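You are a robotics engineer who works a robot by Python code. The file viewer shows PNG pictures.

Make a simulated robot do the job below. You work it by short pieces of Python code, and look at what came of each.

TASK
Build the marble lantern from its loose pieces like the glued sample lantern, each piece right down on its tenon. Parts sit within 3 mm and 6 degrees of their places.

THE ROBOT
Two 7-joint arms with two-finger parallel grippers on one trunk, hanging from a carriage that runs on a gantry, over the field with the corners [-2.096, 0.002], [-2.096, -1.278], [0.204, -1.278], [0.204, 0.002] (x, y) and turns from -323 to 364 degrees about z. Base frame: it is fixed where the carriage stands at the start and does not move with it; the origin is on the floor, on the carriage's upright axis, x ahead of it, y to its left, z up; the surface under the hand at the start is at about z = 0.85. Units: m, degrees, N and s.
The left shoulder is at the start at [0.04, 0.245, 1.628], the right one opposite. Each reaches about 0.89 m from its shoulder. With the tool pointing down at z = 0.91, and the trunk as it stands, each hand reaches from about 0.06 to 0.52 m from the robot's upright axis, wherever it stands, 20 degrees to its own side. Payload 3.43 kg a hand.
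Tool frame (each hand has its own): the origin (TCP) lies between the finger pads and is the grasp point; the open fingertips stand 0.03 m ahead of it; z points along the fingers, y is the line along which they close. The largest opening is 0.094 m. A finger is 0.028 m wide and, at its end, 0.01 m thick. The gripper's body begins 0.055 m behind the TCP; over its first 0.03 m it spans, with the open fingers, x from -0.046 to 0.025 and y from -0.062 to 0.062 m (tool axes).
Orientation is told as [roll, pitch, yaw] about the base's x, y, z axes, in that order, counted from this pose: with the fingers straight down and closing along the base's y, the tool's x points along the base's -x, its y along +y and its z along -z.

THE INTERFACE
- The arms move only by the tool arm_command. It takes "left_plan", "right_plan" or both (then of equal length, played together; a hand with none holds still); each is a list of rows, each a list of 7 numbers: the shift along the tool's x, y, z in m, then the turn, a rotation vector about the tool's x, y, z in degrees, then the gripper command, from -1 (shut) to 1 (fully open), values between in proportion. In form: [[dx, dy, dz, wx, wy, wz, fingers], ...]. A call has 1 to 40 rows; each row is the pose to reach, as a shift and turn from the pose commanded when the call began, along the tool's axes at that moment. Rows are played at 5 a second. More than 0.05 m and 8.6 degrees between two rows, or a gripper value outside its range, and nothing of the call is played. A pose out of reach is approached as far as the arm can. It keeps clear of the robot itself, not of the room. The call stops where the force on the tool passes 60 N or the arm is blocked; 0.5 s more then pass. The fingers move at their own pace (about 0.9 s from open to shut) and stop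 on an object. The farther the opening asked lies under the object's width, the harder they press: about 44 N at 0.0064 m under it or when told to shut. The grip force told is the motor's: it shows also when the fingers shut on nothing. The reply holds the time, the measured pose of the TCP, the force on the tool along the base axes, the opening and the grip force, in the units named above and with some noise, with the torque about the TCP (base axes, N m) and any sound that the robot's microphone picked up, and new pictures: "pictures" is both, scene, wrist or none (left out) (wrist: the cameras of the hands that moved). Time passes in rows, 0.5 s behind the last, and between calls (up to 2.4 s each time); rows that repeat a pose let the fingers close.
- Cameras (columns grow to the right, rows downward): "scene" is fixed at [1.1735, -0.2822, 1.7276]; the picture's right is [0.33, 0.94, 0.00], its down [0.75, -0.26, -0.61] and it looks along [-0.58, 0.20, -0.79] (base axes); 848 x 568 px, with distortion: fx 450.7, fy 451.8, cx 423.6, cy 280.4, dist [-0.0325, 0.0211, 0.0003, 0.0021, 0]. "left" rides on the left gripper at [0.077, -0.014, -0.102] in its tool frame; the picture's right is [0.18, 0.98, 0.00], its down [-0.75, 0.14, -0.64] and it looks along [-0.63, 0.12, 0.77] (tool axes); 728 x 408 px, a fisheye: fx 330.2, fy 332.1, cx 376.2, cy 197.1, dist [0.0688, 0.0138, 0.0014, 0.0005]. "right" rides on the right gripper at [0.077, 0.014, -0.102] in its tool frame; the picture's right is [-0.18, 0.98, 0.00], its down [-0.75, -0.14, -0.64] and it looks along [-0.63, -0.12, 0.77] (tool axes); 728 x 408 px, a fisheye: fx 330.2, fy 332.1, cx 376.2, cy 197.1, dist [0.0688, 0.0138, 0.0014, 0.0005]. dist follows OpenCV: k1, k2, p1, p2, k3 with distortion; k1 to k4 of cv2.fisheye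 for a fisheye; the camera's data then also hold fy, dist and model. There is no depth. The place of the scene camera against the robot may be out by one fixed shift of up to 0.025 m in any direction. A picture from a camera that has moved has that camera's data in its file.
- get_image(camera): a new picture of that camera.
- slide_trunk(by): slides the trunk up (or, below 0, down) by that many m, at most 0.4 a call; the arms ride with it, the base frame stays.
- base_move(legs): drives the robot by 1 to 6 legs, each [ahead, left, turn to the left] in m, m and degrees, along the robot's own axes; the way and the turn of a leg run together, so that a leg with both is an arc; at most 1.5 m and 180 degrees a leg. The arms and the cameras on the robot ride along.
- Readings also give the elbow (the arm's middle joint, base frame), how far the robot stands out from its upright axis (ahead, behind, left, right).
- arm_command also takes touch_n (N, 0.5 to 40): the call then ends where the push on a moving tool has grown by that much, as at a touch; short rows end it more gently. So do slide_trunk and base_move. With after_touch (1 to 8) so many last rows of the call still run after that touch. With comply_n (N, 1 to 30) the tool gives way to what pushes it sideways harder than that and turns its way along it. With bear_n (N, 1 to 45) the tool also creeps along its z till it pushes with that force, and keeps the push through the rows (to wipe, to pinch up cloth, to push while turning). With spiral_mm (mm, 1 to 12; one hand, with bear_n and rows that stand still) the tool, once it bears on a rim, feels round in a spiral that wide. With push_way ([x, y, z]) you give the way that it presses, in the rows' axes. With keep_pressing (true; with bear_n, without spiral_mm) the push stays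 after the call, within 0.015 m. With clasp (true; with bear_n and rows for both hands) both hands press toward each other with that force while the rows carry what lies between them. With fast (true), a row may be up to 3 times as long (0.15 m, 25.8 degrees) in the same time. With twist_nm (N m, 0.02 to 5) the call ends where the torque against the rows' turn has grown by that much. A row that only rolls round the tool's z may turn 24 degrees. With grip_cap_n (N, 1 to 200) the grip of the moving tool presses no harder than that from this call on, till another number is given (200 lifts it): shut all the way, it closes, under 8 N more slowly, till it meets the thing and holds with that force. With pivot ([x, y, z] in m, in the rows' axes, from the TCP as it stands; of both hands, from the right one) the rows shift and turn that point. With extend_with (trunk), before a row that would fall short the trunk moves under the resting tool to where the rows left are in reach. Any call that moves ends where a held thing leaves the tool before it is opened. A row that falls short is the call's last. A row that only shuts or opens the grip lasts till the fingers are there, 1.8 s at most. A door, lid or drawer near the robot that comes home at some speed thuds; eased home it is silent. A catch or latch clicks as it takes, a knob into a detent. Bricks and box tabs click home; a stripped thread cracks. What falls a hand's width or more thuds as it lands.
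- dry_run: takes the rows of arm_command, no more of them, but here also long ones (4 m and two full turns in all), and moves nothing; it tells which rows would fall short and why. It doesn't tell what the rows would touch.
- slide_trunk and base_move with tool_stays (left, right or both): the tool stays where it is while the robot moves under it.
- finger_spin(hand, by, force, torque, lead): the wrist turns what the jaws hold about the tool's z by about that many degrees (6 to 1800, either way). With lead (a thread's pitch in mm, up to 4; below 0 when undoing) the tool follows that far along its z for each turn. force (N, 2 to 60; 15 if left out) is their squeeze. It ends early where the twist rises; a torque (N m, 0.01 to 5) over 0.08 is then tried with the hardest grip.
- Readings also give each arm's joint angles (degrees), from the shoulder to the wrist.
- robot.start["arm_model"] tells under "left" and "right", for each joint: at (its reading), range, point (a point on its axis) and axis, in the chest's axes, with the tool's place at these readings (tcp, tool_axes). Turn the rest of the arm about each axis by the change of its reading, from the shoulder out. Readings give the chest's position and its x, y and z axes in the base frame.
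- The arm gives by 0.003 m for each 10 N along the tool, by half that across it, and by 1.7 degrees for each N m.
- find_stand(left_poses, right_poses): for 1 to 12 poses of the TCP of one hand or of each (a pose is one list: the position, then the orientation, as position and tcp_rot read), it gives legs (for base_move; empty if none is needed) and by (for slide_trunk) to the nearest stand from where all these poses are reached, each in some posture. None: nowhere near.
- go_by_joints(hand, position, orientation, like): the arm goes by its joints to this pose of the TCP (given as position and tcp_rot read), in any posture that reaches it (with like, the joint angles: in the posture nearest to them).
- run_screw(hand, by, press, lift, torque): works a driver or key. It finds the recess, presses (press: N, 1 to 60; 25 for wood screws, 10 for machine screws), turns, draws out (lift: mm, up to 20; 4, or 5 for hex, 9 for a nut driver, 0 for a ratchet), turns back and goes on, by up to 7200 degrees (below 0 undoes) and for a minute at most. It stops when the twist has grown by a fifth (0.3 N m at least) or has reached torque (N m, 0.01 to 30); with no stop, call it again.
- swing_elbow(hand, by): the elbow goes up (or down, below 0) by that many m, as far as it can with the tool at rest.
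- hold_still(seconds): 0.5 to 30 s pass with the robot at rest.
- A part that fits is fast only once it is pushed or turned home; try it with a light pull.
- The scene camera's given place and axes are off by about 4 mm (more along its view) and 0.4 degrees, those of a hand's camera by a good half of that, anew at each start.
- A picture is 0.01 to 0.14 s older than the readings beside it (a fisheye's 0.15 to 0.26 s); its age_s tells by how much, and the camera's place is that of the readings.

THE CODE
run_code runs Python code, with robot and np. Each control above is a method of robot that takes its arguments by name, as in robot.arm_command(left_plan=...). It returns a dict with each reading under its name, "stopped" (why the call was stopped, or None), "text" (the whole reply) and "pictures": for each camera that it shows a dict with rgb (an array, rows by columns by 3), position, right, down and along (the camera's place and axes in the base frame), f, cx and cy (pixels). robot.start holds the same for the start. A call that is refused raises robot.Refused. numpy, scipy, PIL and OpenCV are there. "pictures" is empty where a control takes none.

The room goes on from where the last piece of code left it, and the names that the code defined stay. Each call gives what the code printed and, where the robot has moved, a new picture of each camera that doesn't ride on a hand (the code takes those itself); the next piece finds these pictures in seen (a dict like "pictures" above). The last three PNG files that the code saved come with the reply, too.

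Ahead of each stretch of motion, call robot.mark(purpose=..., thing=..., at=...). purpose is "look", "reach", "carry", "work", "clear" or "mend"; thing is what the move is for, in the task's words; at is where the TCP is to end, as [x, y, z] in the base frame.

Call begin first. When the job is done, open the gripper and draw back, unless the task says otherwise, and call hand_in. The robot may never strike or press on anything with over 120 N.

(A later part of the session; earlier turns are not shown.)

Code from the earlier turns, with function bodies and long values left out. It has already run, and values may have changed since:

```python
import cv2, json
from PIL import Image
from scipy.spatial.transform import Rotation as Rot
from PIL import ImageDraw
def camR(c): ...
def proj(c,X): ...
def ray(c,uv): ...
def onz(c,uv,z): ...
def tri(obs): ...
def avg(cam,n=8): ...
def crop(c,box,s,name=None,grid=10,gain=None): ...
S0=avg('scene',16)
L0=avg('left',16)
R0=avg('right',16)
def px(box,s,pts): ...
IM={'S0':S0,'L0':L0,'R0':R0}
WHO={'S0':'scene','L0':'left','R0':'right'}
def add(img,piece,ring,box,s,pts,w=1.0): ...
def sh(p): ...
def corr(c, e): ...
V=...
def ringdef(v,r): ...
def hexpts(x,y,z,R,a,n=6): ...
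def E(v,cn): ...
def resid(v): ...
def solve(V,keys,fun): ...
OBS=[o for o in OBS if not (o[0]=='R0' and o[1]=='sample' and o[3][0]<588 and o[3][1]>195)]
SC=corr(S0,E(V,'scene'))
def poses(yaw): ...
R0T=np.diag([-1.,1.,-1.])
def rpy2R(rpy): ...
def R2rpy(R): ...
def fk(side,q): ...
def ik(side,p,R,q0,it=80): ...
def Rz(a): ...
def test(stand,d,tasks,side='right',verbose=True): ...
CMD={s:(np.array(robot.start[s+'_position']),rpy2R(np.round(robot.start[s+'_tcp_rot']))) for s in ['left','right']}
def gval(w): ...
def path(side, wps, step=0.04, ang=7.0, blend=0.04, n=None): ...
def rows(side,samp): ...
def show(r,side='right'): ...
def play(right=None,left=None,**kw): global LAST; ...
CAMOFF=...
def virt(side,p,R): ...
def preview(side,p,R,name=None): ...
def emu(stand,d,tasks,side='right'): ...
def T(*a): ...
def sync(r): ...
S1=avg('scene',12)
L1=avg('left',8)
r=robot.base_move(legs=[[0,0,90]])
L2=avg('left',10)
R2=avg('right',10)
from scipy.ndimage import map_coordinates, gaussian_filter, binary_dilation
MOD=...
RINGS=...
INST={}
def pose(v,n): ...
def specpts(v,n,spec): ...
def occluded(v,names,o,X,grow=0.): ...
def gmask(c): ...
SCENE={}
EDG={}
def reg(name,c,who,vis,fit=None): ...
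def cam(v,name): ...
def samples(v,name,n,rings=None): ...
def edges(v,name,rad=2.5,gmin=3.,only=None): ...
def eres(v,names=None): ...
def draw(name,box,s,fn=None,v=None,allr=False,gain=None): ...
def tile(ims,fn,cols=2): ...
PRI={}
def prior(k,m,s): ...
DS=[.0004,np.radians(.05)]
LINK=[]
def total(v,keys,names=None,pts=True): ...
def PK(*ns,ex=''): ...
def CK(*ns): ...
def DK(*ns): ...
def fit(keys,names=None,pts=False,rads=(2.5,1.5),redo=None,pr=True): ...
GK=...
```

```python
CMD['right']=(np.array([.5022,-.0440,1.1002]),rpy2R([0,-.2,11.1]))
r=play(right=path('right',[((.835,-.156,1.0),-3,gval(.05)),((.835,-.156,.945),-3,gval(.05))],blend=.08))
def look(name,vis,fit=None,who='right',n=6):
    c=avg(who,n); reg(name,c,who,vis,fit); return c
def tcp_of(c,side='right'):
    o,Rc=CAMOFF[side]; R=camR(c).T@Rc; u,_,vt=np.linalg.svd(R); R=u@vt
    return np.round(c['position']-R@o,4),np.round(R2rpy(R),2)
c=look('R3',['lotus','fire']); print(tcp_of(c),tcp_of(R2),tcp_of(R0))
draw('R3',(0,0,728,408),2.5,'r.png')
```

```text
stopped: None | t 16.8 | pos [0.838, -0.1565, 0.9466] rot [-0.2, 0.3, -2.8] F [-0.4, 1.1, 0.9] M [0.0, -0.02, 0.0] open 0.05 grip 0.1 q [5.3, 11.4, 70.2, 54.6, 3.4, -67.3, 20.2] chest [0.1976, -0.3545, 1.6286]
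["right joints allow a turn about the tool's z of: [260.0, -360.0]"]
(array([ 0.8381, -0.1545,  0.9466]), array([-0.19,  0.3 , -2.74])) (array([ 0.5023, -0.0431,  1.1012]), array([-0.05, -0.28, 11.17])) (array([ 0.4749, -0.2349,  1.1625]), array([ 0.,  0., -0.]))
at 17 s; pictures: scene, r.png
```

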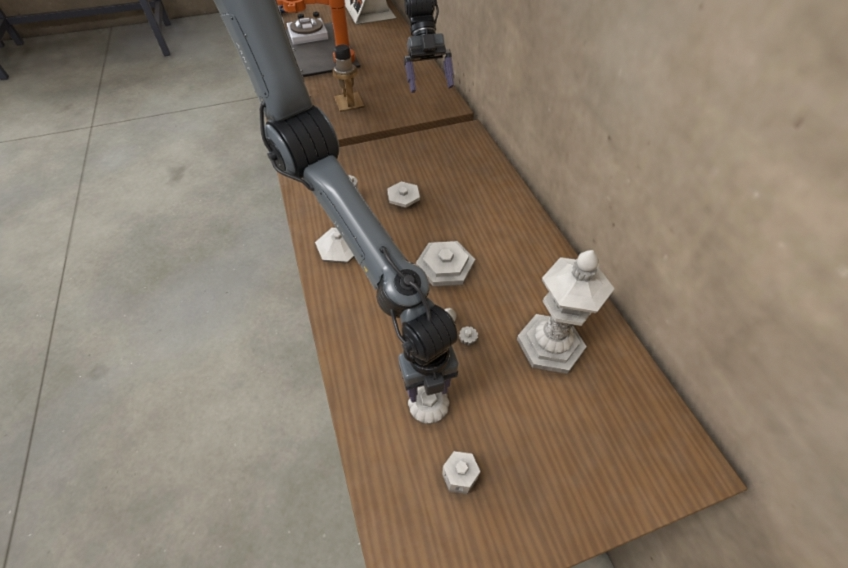

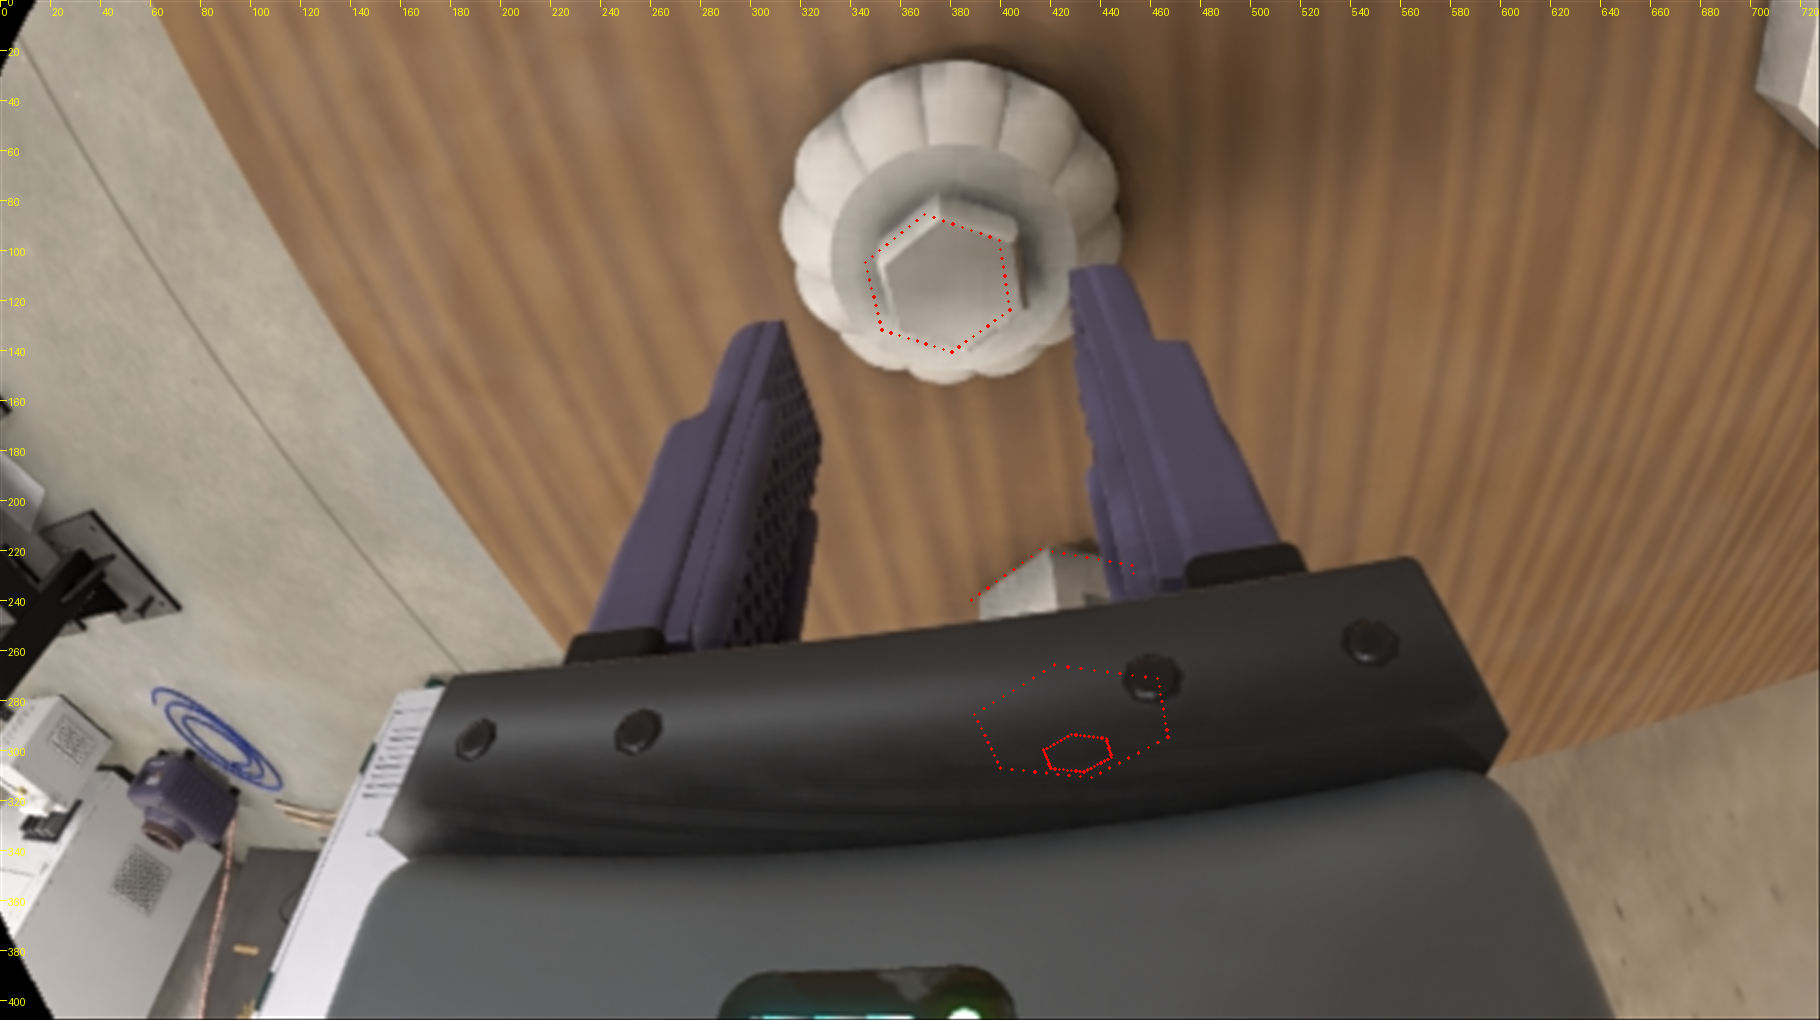

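```python
crop(IM['R3'],(305,15,455,160),9,'r.png',gain=(90,230))
```

```text
at 17 s; pictures: r.png
```

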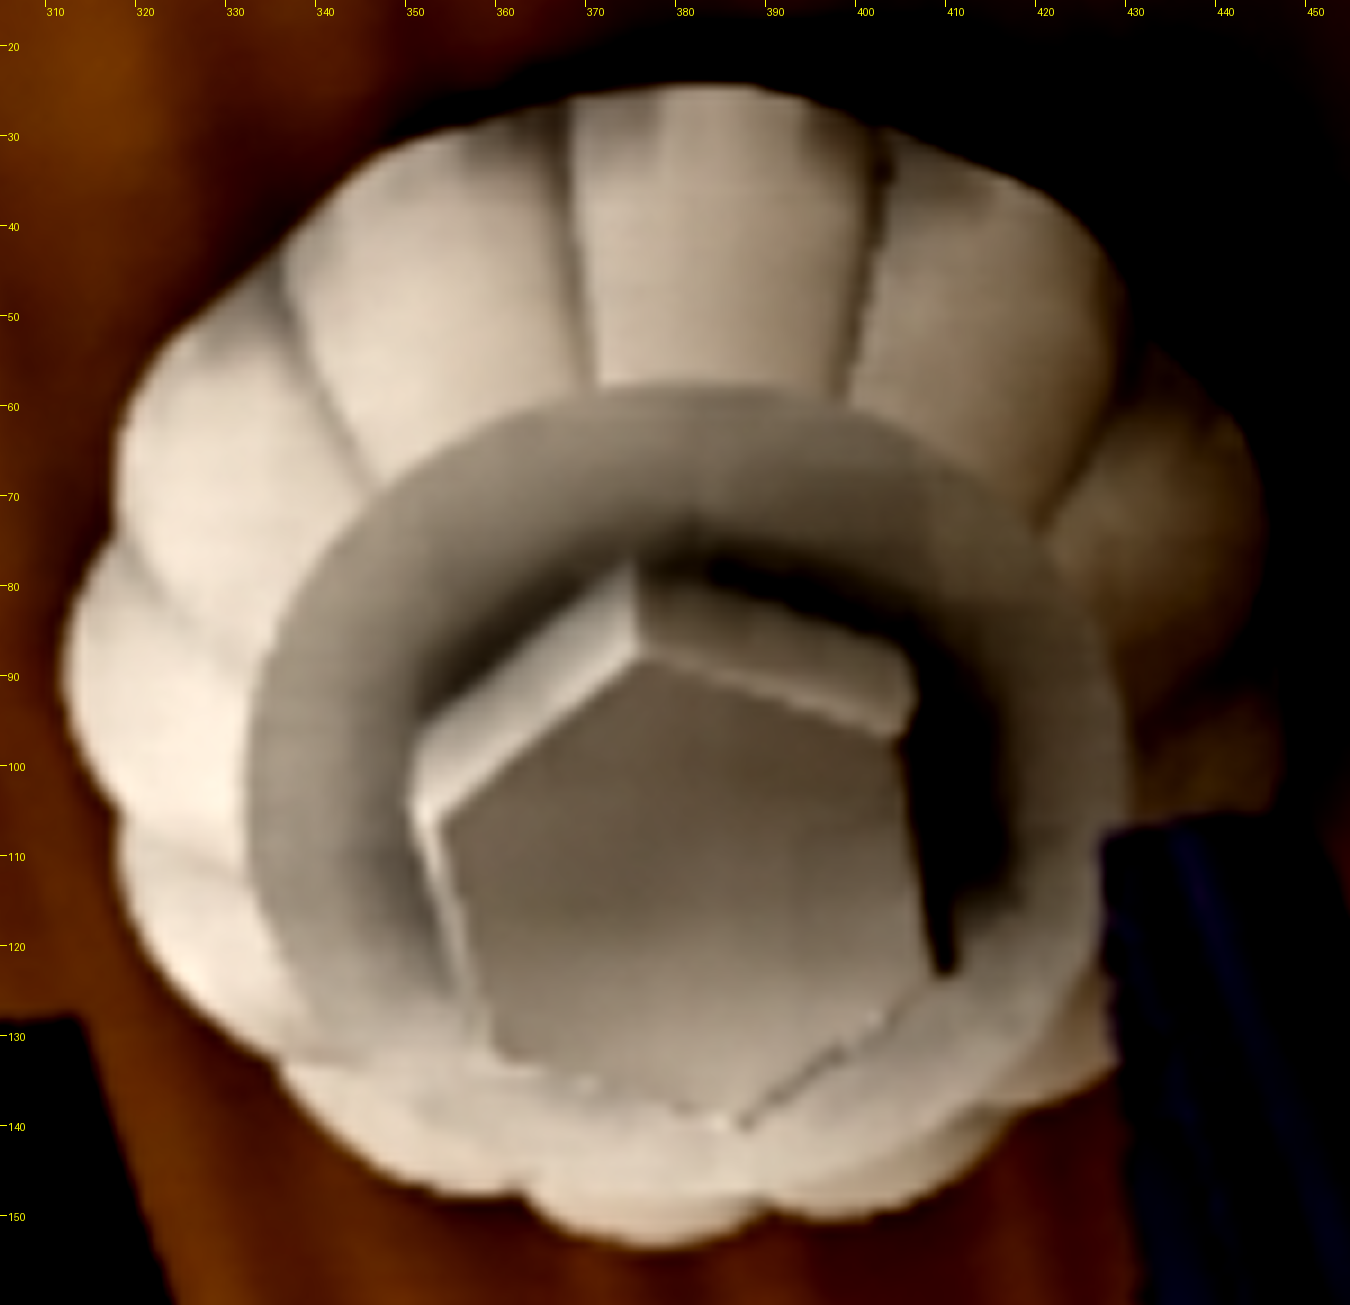

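```python
PTS=[]
def addp(img,n,Rk,zk,box,s,pts,w=1.):
    for uv in px(box,s,pts): PTS.append((img,n,Rk,zk,np.array(uv),w))
def val(v,k): return v[k] if isinstance(k,str) else (k(v) if callable(k) else k)
def pres(v,names=None):
    out=[np.zeros(0)];C={}
    for img,n,Rk,zk,uv,w in PTS:
        if names and img not in names: continue
        if img not in C: C[img]=cam(v,img)
        p,Rm=pose(v,n); q=proj(C[img],hexpts(0,0,val(v,zk),val(v,Rk),0)@Rm.T+p)-uv
        out.append(q[np.argmin((q**2).sum(1))]*w/.4)
    return np.concatenate(out)
_total=total
def total(v,keys,names=None,pts=True): return np.r_[_total(v,keys,names,pts),pres(v,names)]
# pictures from before the drive may sit in a slightly shifted frame
for k,s_ in [('pre_x',.003),('pre_y',.003),('pre_a',.3)]: V[k]=0.; prior(k,0,s_)
def cam(v,name):
    c=corr(IM[name],E(v,WHO[name])+np.array([v.get(f'{name}_d{i}',0.) for i in range(6)]))
    if name in ('R0','L0'):
        R=Rz(v['pre_a']); c['position']=R@c['position']+(v['pre_x'],v['pre_y'],0)
        for k in ['right','down','along']: c[k]=R@c[k]
    return c
V['Rltc']=.015
b=(305,15)
addp('R3','lotus','Rltc','hlt',b,9,[(643,653),(440,820),(497,1052),(738,1125),(935,968),(900,740)])
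addp('R3','lotus','Rlt0','hlb',b,9,[(633,562),(420,735),(905,645)],.6)
MOD['lotus']=lambda v:[(24,v['Rlb'],0,v['Rlb'],.012),(48,v['Rlf']+.004,.012,v['Rlf'],v['hlb']),(6,v['Rlt0'],v['hlb'],v['Rlt'],v['hlt'])]
RINGS['lotus']=[(1,1)]
for k in [k for k in EDG if k[1]=='lotus']: EDG.pop(k)
SCENE['L0']=(['lotus'],[]); SCENE['S1']=(['base','lotus','plat','fire','roof'],['base','plat','fire','roof'])
V['Rlf']=.0262; V['lotus_y']+=.002
GK+=['Rltc','Rlt0','Rlf']
ALLK=lambda: GK+['pre_x','pre_y','pre_a']+CK('scene','left','right')+DK(*[n for n in SCENE if WHO[n]!='scene'])
sd=fit(ALLK()+PK('sample','base','lotus','plat','fire','roof'),pts=True,rads=(4,2.5,1.5))
print(np.round(pres(V)*.4,1))
draw('R3',(305,15,475,260),5,'r.png',allr=True)
```

```text
{'zt': (850.14, 1.35), 'Rb1': (75.26, 0.2), 'hb1': (16.23, 0.31), 'Rb2': (57.99, 0.17), 'hb2': (30.32, 0.3), 'Rbt': (18.55, 0.13), 'hbt': (40.8, 0.38), 'Rpl': (49.9, 0.26), 'zplb': (155.88, 0.64), 'tpl': (9.85, 0.51), 'Rrf': (65.28, 0.23), 'zrfb': (219.5, 0.65), 'trf': (7.56, 0.32), 'ztip': (316.89, 1.23), 'hpl': (29.99, 2.13), 'hplt': (40.43, 2.13), 'Rplt': (12.28, 1.76), 'Rfb': (33.33, 0.3), 'hfb': (48.62, 1.75), 'Rft': (11.33, 0.72), 'hft': (59.09, 1.82), 'Rlt': (16.01, 0.57), 'hlt': (39.09, 0.9), 'hlb': (27.55, 1.01), 'Rrt': (10.01, 0.76), 'hrt': (46.2, 0.62), 'hru': (36.02, 1.16), 'Rltc': (15.52, 0.17), 'Rlt0': (17.24, 0.28), 'Rlf': (27.82, 0.28), 'pre_x': (-2.19, 0.81), 'pre_y': (-0.96, 1.41), 'pre_a': (0.26, 0.13), 'scene_e0': (-0.12, 2.5), 'scene_e1': (-5.85, 2.55), 'scene_e2': (-6.05, 2.81), 'scene_e3': (0.01, 2.13), 'scene_e4': (-2.17, 2.0), 'scene_e5': (5.35, 1.97), 'left_e0': (-0.91, 1.52), 'left_e1': (-1.36, 1.58), 'left_e2': (-2.02, 1.35), 'left_e3': (-1.82, 1.91), 'left_e4': (-0.05, 1.75), 'left_e5': (-3.44, 1.78), 'right_e0':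 (0.38, 1.47), 'right_e1': (-1.14, 1.44), 'right_e2': (-1.76, 1.34), 'right_e3': (-3.35, 1.78), 'right_e4': (0.47, 1.88), 'right_e5': (-1.02, 1.98), 'sample_x': (790.27, 1.56), 'sample_y': (153.32, 1.61), 'sample_a': (60.42, 0.19), 'base_x': (497.68, 1.31), 'base_y': (11.51, 1.5), 'base_a': (15.43, 0.19), 'lotus_x': (834.94, 1.49), 'lotus_y': (-151.08, 1.59), 'lotus_a': (57.75, 0.36), 'plat_x': (236.09, 2.76), 'plat_y': (-17.37, 1.81), 'plat_a': (50.11, 1.95), 'fire_x': (984.2, 1.77), 'fire_y': (-143.04, 1.66), 'fire_a': (63.19, 1.03), 'roof_x': (346.7, 1.32), 'roof_y': (-229.06, 1.64), 'roof_a': (6.12, 0.67)}
rms px {'S1': 0.34, 'R0': 0.2, 'R2': 0.22, 'L2': 0.27, 'R3': 0.2}
[-0.4 -0.  -0.2 -0.1 -0.  -0.2 -0.1 -0.3 -0.   0.8 -0.5 -0.3  0.1 -0.3
  0.2 -0.  -0.   0.1]
at 17 s; pictures: r.png
```

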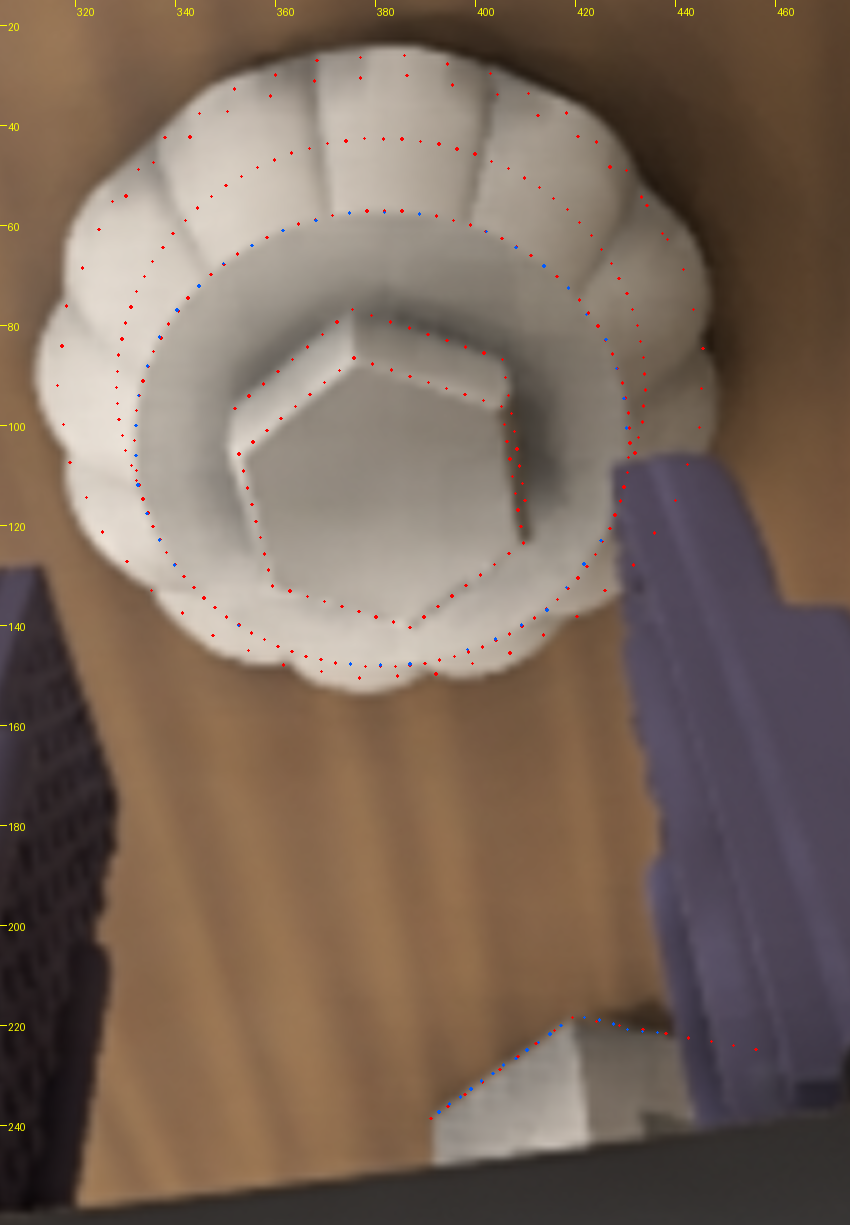

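```python
tile([crop(IM['R3'],(285,115,345,195),9,gain=(20,170)),crop(IM['R3'],(415,95,475,175),9,gain=(20,170)),crop(IM['R2'],(240,120,300,200),9,gain=(20,170)),crop(IM['R2'],(465,90,525,170),9,gain=(20,170))],'r.png',cols=4)
def tool_of(name):
    c=IM[name]; o,Rc=CAMOFF[WHO[name]]; R=camR(c).T@Rc; u,_,vt=np.linalg.svd(R); R=u@vt; return c['position']-R@o,R
for name,w in [('R3',.05),('R2',.094)]:
    p,R=tool_of(name)
    print(name,np.round(proj(corr(IM[name],E(V,'right')),np.array([(x,y*w/2,.03) for y in (-1,1) for x in (.014,-.014)])@R.T+p),1))
```

```text
R3 [[316.8 130.6]
 [332.8 179.2]
 [426.5 111.7]
 [432.3 163.8]]
R2 [[272.8 139.5]
 [292.1 185.8]
 [475.5 104.7]
 [476.5 157.3]]
at 17 s; pictures: none, as the robot has not moved
```

View /workdir/runs/start0/r.png

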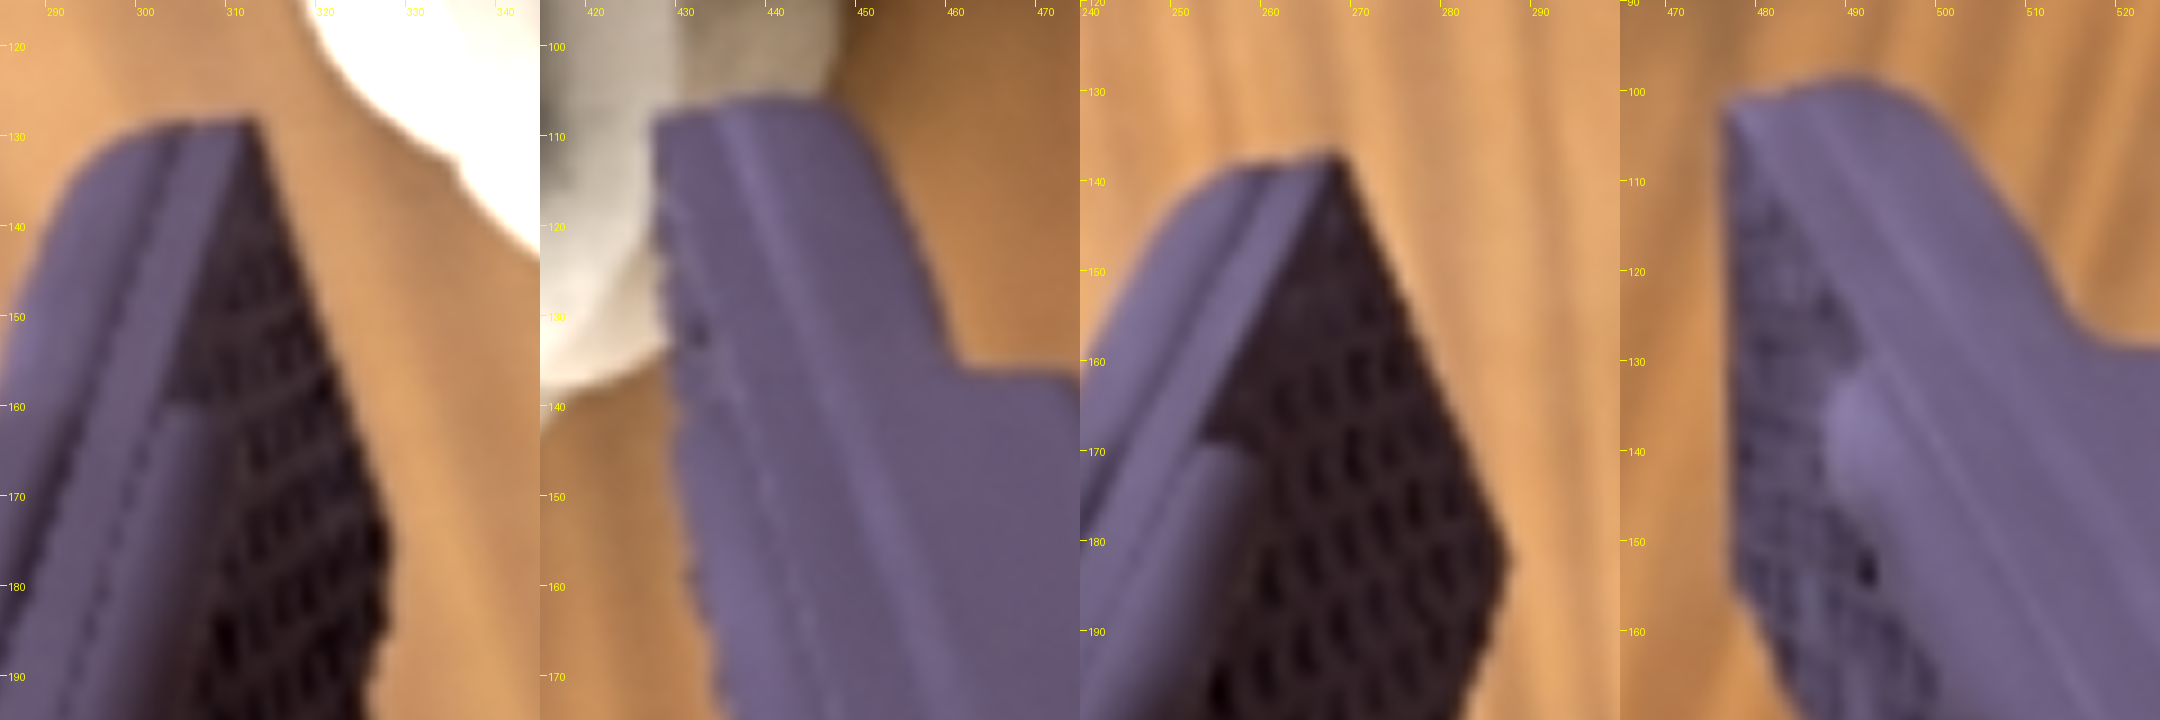

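```python
FT=[(.05,.014,-1,(313.4,127.8)),(.05,-.014,-1,(328.9,175)),(.05,.014,1,(427.2,108.2)),(.094,.014,-1,(269,136.3)),(.094,-.014,-1,(288,182)),(.094,.014,1,(476,101)),(.094,-.014,1,(477,154.5))]
V.update(fw=1.,fd=0.,fz=.03,fx0=0.,fy0=0.); prior('fw',1,.04); prior('fd',0,.001); prior('fz',.03,.0006); prior('fx0',0,.0005); prior('fy0',0,.0003)
CV=virt('right',(0,0,0),np.eye(3))
def fres(v):
    X=np.array([(x*v['fw']+v['fx0'],s*(w/2+v['fd'])+v['fy0'],v['fz']) for w,x,s,uv in FT])
    return ((proj(corr(CV,E(v,'right')),X)-np.array([f[3] for f in FT]))/.5).ravel()
LINK.append(fres); GK+=['fw','fd','fz','fx0','fy0']
sd=fit(ALLK()+PK('sample','base','lotus','plat','fire','roof'),pts=True,rads=(1.5,))
print(np.round(fres(V)*.5,1))
def tool_true(name):
    # the tool's pose at this picture, with the picture's own small correction
    c=corr(IM[name],np.array([V[f'{name}_d{i}'] for i in range(6)])); o,Rc=CAMOFF[WHO[name]]; R=camR(c).T@Rc; u,_,vt=np.linalg.svd(R); R=u@vt; return c['position']-R@o,R
def rel(name,n,z=0.):
    p,R=tool_true(name); q,Q=pose(V,n); return np.round((q+Q@[0,0,z]-p)*1000,2), round((V[n+'_a']-R2rpy(R)[2]+30)%60-30,2), np.round(R2rpy(R),2)
print(rel('R3','lotus',V['hlb']),CMD['right'][0])
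```

```text
{'zt': (849.95, 1.09), 'Rb1': (75.34, 0.18), 'hb1': (16.24, 0.31), 'Rb2': (58.05, 0.16), 'hb2': (30.38, 0.3), 'Rbt': (18.58, 0.12), 'hbt': (40.89, 0.38), 'Rpl': (49.93, 0.26), 'zplb': (155.99, 0.63), 'tpl': (9.85, 0.52), 'Rrf': (65.33, 0.22), 'zrfb': (219.63, 0.62), 'trf': (7.59, 0.32), 'ztip': (317.08, 1.21), 'hpl': (29.98, 2.13), 'hplt': (40.45, 2.13), 'Rplt': (12.21, 1.77), 'Rfb': (33.36, 0.3), 'hfb': (48.63, 1.75), 'Rft': (11.29, 0.71), 'hft': (59.14, 1.81), 'Rlt': (16.08, 0.57), 'hlt': (39.02, 0.9), 'hlb': (27.42, 1.0), 'Rrt': (10.0, 0.77), 'hrt': (46.31, 0.62), 'hru': (36.09, 1.16), 'Rltc': (15.57, 0.16), 'Rlt0': (17.29, 0.28), 'Rlf': (27.91, 0.25), 'fw': (980.34, 10.53), 'fd': (0.89, 0.25), 'fz': (30.06, 0.57), 'fx0': (0.21, 0.48), 'fy0': (-0.03, 0.29), 'pre_x': (-1.67, 0.73), 'pre_y': (-0.4, 1.37), 'pre_a': (0.21, 0.12), 'scene_e0': (1.04, 2.17), 'scene_e1': (-4.87, 2.43), 'scene_e2': (-7.83, 2.08), 'scene_e3': (0.08, 2.11), 'scene_e4': (-2.0, 2.0), 'scene_e5': (6.28, 1.91), 'left_e0': (-0.15, 1.09), 'left_e1': (-0.9, 1.21), 'left_e2': (-1.7, 1.19), 'left_e3': (-1.6, 1.89), 'left_e4': (-0.42, 1.68), 'left_e5': (-2.83, 1.71), 'right_e0': (1.04, 0.42), 'right_e1': (0.28, 0.61), 'right_e2': (-1.04, 0.94), 'right_e3': (-3.63, 1.76), 'right_e4': (-0.7, 1.75), 'right_e5': (1.59, 1.53), 'sample_x': (791.67, 1.04), 'sample_y': (154.35, 0.83), 'sample_a': (60.46, 0.18), 'base_x': (499.13, 0.8), 'base_y': (12.13, 0.62), 'base_a': (15.54, 0.18), 'lotus_x': (836.75, 0.92), 'lotus_y': (-150.65, 0.55), 'lotus_a': (57.92, 0.35), 'plat_x': (237.2, 2.63), 'plat_y': (-17.08, 1.25), 'plat_a': (50.13, 1.95), 'fire_x': (986.18, 1.21), 'fire_y': (-142.2, 0.74), 'fire_a': (63.36, 1.03), 'roof_x': (348.16, 0.96), 'roof_y': (-228.94, 0.82), 'roof_a': (6.17, 0.67)}
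rms px {'S1': 0.34, 'R0': 0.2, 'R2': 0.22, 'L2': 0.27, 'R3': 0.2}
[-0.3 -0.2  0.1  0.6 -0.2 -0.1  0.2  0.2  0.3  0.3  0.1  0.2 -0.  -1.1]
(array([ -1.23,   3.72, -69.3 ]), np.float64(0.65), array([-0.18,  0.29, -2.72])) [ 0.835 -0.156  0.945]
at 17 s; pictures: none, as the robot has not moved
```

```python
def want(name,p_des,yaw_des):
    # commanded pose that should bring the true tool to the wished pose
    p,R=tool_true(name); Rd=rpy2R([0,0,yaw_des]) if np.isscalar(yaw_des) else yaw_des
    pc,Rc=IM[name]['cmd']; return pc+(np.array(p_des)-p), Rd@R.T@Rc
IM['R3']['cmd']=CMD['right']
def look(name,vis,fit=None,who='right',n=6):
    c=avg(who,n); reg(name,c,who,vis,fit); c['cmd']=CMD[who] if who in CMD else None; return c
p,R=want('R3',(V['lotus_x'],V['lotus_y'],V['zt']+V['hlb']+.03+.0015),V['lotus_a']-60)
r=play(right=path('right',[(p,R,gval(.04))],step=.015))
c=look('R4',['lotus']); print(tcp_of(c),CMD['right'][0])
draw('R4',(280,20,480,240),6,'r.png',allr=True)
```

```text
stopped: None | t 18.3 | pos [0.8343, -0.1525, 0.9094] rot [0.1, -0.3, -2.5] F [0.1, -0.1, -1.1] M [0.0, 0.0, -0.01] open 0.04 grip 0.0 q [7.4, 15.7, 69.8, 40.9, 3.1, -57.8, 20.5] chest [0.1976, -0.3545, 1.6286]
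["right joints allow a turn about the tool's z of: [250.0, -360.0]"]
(array([ 0.8333, -0.1515,  0.9077]), array([ 0.06, -0.21, -2.46])) [ 0.83376994 -0.15228389  0.90720491]
at 18 s; pictures: scene, r.png
```

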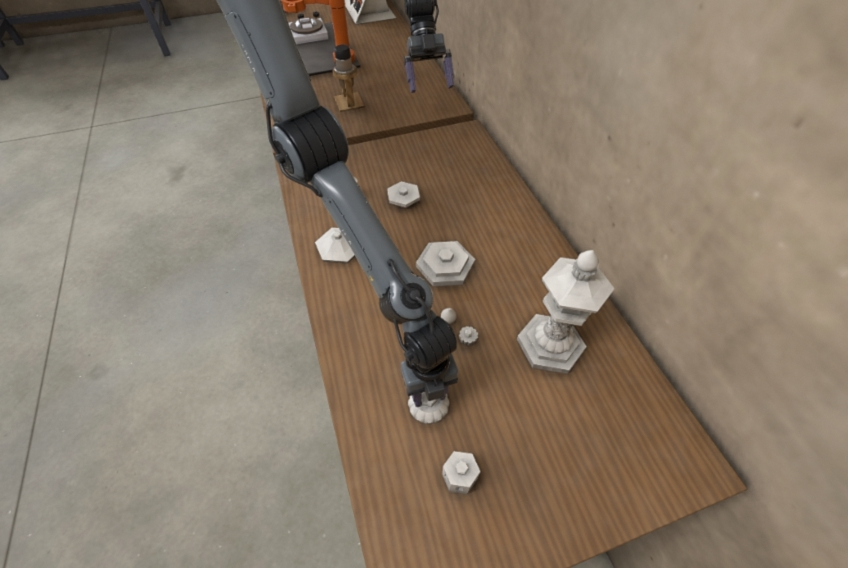

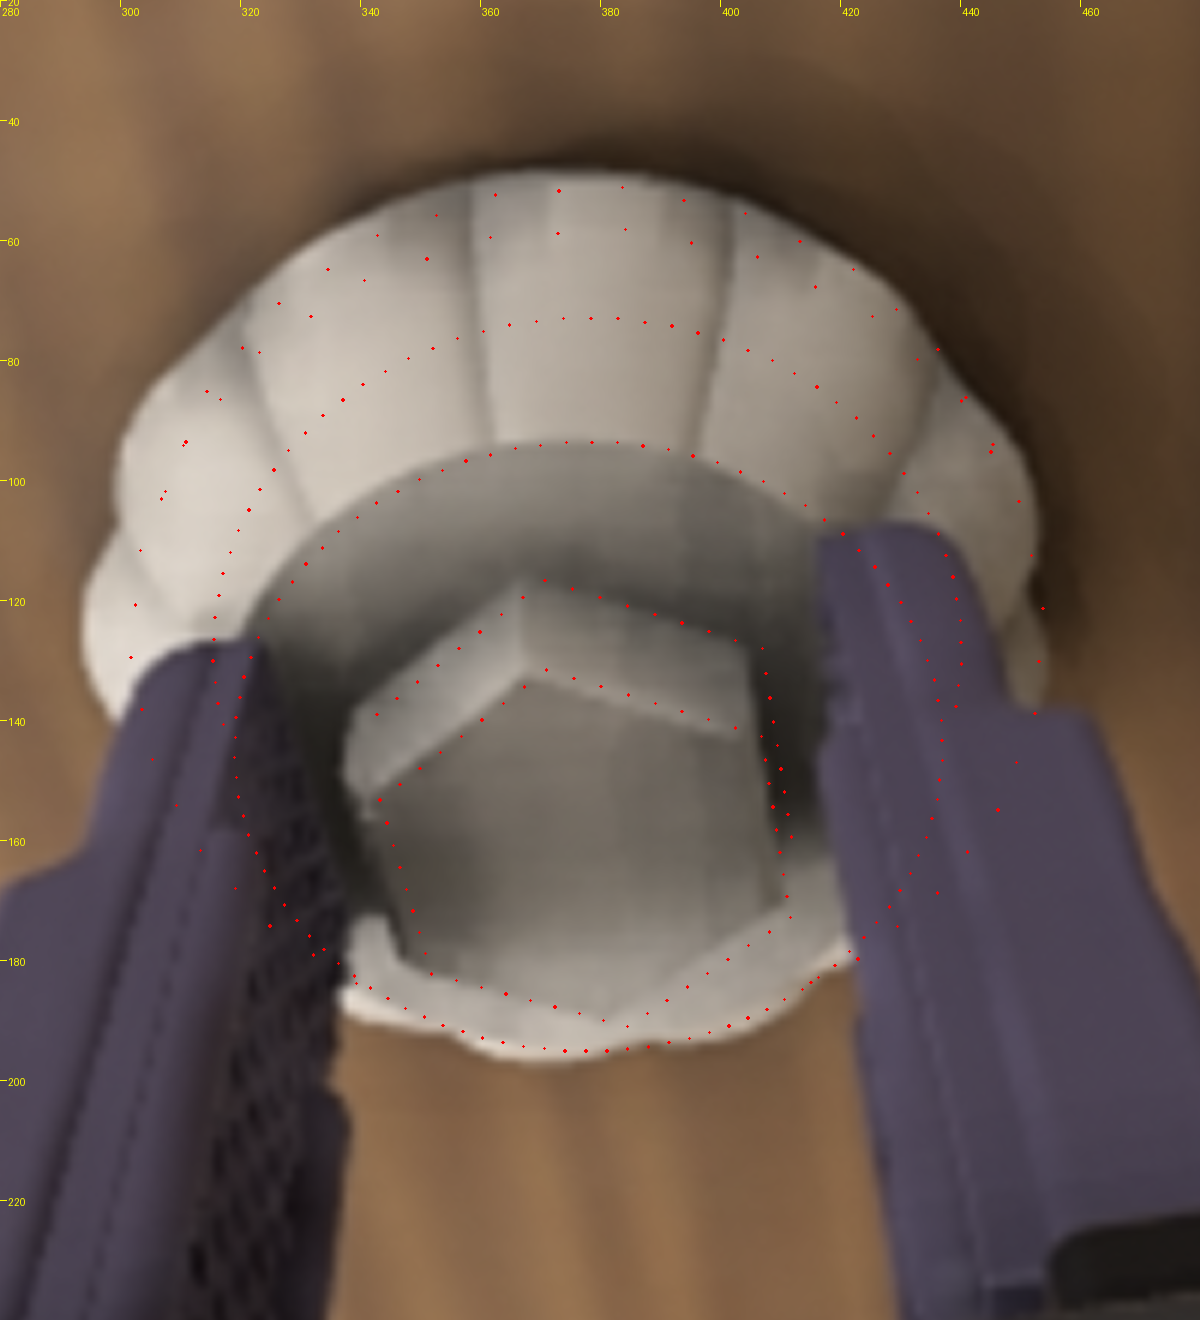

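```python
DS[0]=.0008
b=(280,20)
addp('R4','lotus','Rltc','hlt',b,6,[(527,678),(370,818),(407,962),(603,1022),(765,912),(735,740)],.7)
addp('R4','lotus','Rlt0','hlb',b,6,[(522,580),(352,712),(747,647)],.6)
sd=fit(ALLK()+PK('sample','base','lotus','plat','fire','roof'),pts=True,rads=(4,2,),pr=False)
print({k:round(V[k]*1000,2) for k in ['zt','hlb','hlt','Rlf','Rltc','Rlt0','lotus_x','lotus_y','base_x','base_y']},rel('R4','lotus',V['hlb']))
r=play(right=[(*CMD['right'],-1.)]*1)
c=look('R5',['lotus']); print(tcp_of(c),CMD['right'][0])
draw('R5',(280,20,480,240),6,'r.png',allr=True)
```

```text
rms px {'S1': 0.34, 'R0': 0.21, 'R2': 0.23, 'L2': 0.31, 'R3': 0.39, 'R4': 0.58}
{'zt': np.float64(849.59), 'hlb': np.float64(27.74), 'hlt': np.float64(39.04), 'Rlf': np.float64(28.11), 'Rltc': np.float64(15.56), 'Rlt0': np.float64(17.53), 'lotus_x': np.float64(836.7), 'lotus_y': np.float64(-151.25), 'base_x': np.float64(499.33), 'base_y': np.float64(12.02)} (array([  3.02,  -0.62, -29.81]), np.float64(0.24), array([ 0.07, -0.21, -2.45]))
stopped: None | t 19.3 | pos [0.8334, -0.1521, 0.9076] rot [0.1, -0.2, -2.5] F [-0.1, -1.1, -0.5] M [0.06, -0.05, -0.02] open 0.0298 grip 43.6 q [7.3, 15.6, 69.8, 40.9, 3.1, -57.8, 20.5] chest [0.1976, -0.3545, 1.6286]
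["right joints allow a turn about the tool's z of: [250.0, -360.0]"]
(array([ 0.834 , -0.151 ,  0.9079]), array([ 0.16, -0.25, -2.52])) [ 0.83376994 -0.15228389  0.90720491]
at 19 s; pictures: scene, r.png
```

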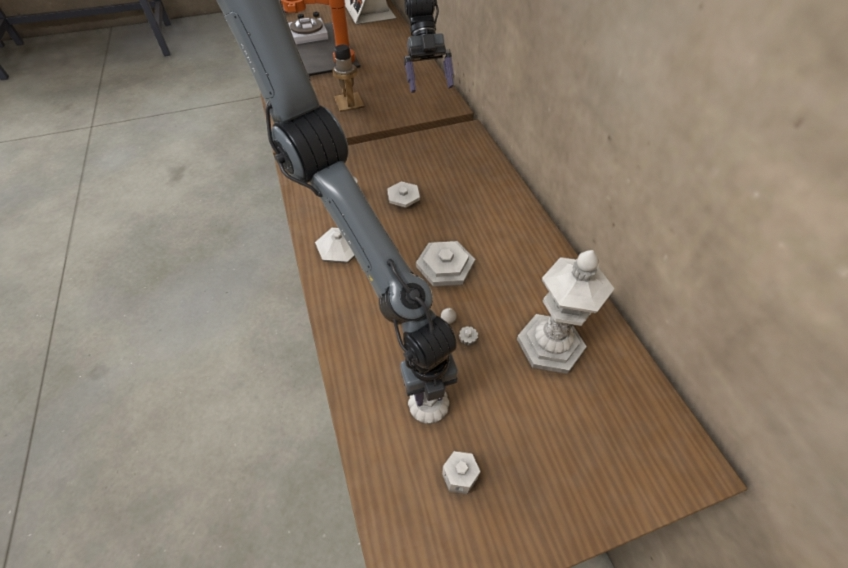

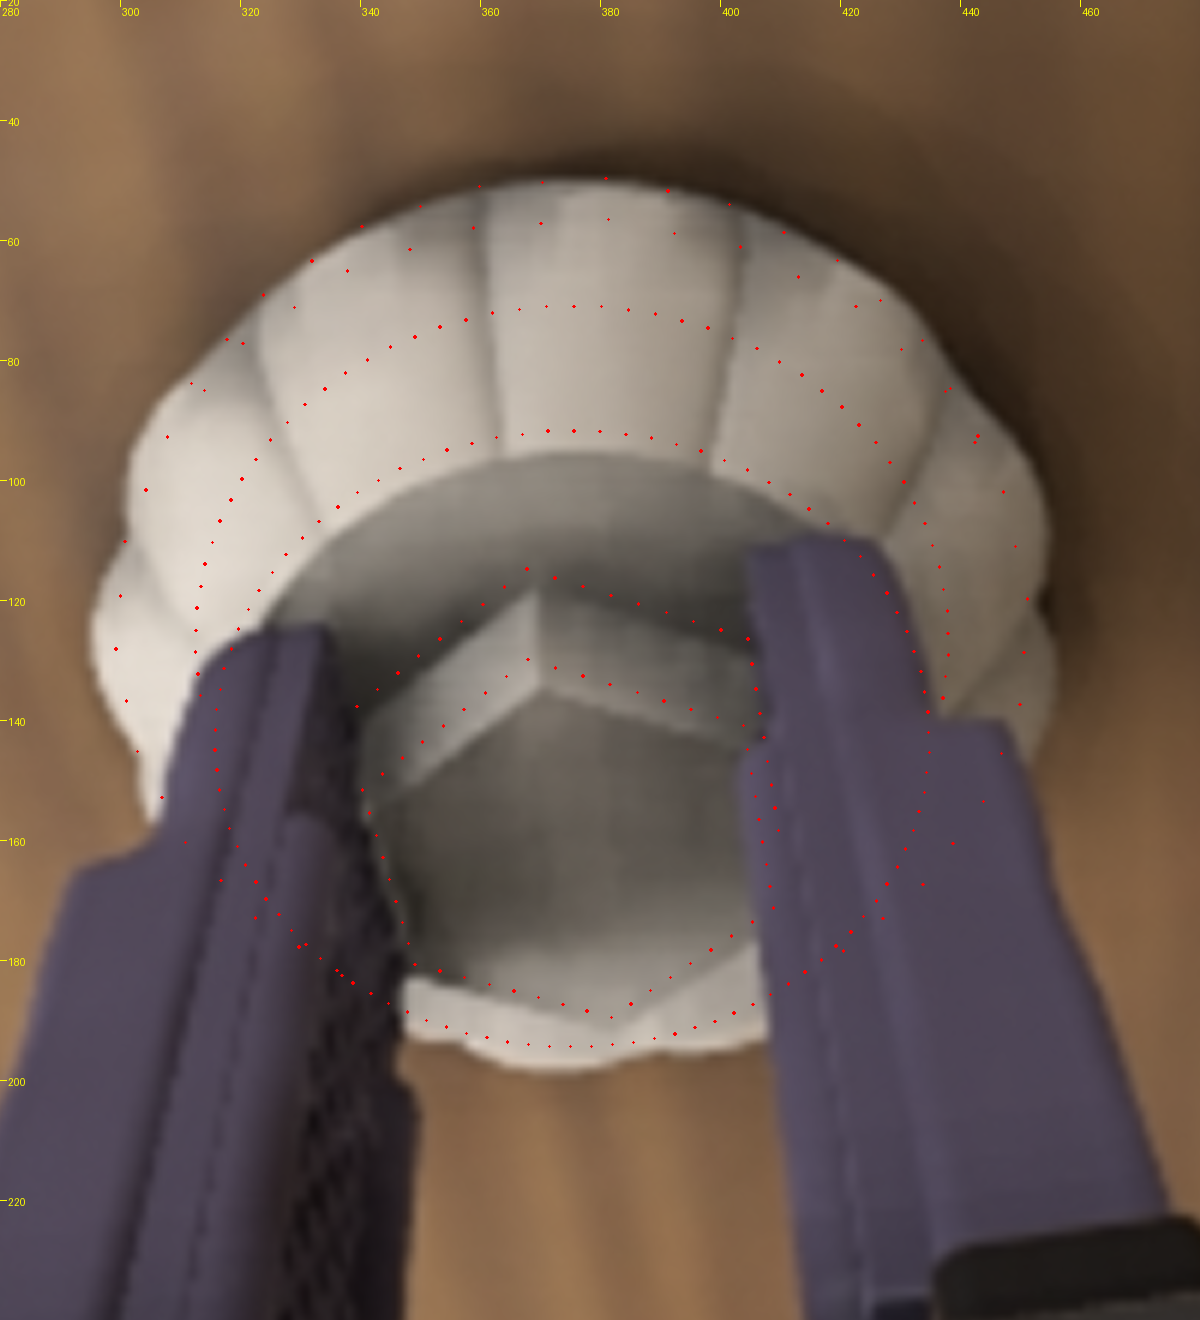

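```python
def tool_v(v,name):
    c=corr(IM[name],np.array([v[f'{name}_d{i}'] for i in range(6)])); o,Rc=CAMOFF[WHO[name]]; R=camR(c).T@Rc; u,_,vt=np.linalg.svd(R); R=u@vt; return c['position']-R@o,R
def pose(v,n):
    if '@' in n:
        k,img=n.split('@'); p,R=tool_v(v,img); U=R@R0T
        Q=Rot.from_rotvec([v[k+'_tx'],v[k+'_ty'],0]).as_matrix()@Rz(v[k+'_a'])
        return p+U@np.array([v[k+'_x'],v[k+'_y'],v[k+'_z']]),U@Q
    R=Rot.from_rotvec([v.get(n+'_tx',0),v.get(n+'_ty',0),0]).as_matrix()@Rz(v[n+'_a'])
    return np.array([v[n+'_x'],v[n+'_y'],v['zt']+v.get(n+'_z',0)]),R
def grab(n,img,h=None):
    # in-hand pose of piece n from its pose on the table at picture img
    h=h or n+'H'; p,R=tool_v(V,img); U=R@R0T; q,Q=pose(V,n); d=U.T@(q-p); Qr=U.T@Q
    a=np.degrees(np.arctan2(Qr[1,0],Qr[0,0])); t=Rot.from_matrix(Qr@Rz(-a)).as_rotvec()
    V.update({h+'_x':d[0],h+'_y':d[1],h+'_z':d[2],h+'_a':(a+30)%60-30,h+'_tx':t[0],h+'_ty':t[1]})
    prior(h+'_z',d[2],.0004); prior(h+'_tx',t[0],.004); prior(h+'_ty',t[1],.004); KIND[h]=INST[n]
    print(h,np.round(d*1000,2),round(V[h+'_a'],2),np.round(np.degrees(t),2))
KIND={}
def held(h,img): INST[h+'@'+img]=KIND[h]; return h+'@'+img
def HK(h): return [h+'_'+s for s in ['x','y','z','a','tx','ty']]
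grab('lotus','R4'); V['lotusH_x']+=.0008; V['lotusH_y']+=.0007
def tool_for(h,q,a):
    # tool pose that puts held piece h upright with its bottom centre at q and yaw a
    Q=Rot.from_rotvec([V[h+'_tx'],V[h+'_ty'],0]).as_matrix()@Rz(V[h+'_a']); U=Rz(a)@Q.T
    return np.array(q)-U@np.array([V[h+'_x'],V[h+'_y'],V[h+'_z']]),U@R0T
BX=lambda: np.array([V['base_x'],V['base_y'],V['zt']])
p,R=tool_for('lotusH',BX()+(0,0,V['hbt']+.005),V['base_a']); print(p,R2rpy(R))
robot.mark(purpose='carry',thing='lotus piece onto the base',at=[float(x) for x in p-(0,0,.0155)])
p0=CMD['right'][0]
r=play(right=path('right',[(p0+(0,0,.085),None,None),(p+(0,0,.04),R,None),(p,R,None)],step=.032,blend=.035))
c=look('R6',['base',held('lotusH','R6')]); print(tcp_of(c),CMD['right'][0])
cl=look('L6',['base','lotusH@R6'],who='left')
draw('R6',(200,0,560,240),4,'r.png',allr=True); draw('L6',(275,35,380,150),8,'l.png')
```

```text
lotusH [  2.83  -0.56 -57.55] 0.24 [-0.07  0.21 -0.  ]
[0.49567564 0.0108043  0.95314339] [ 0.07073676 -0.21107125 15.2902826 ]
stopped: None | t 23.1 | pos [0.495, 0.0119, 0.9539] rot [-0.1, -0.2, 15.0] F [0.2, 0.4, -2.8] M [0.01, 0.04, -0.01] open 0.0298 grip 43.7 q [-3.1, -9.2, 16.1, 76.4, 23.8, -69.1, 37.0] chest [0.1975, -0.3546, 1.6283]
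["right joints allow a turn about the tool's z of: [20.0, -360.0]"]
(array([0.4953, 0.0119, 0.9532]), array([-0.06, -0.25, 15.18])) [0.49567564 0.0108043  0.95314339]
at 23 s; pictures: scene, r.png, l.png
```

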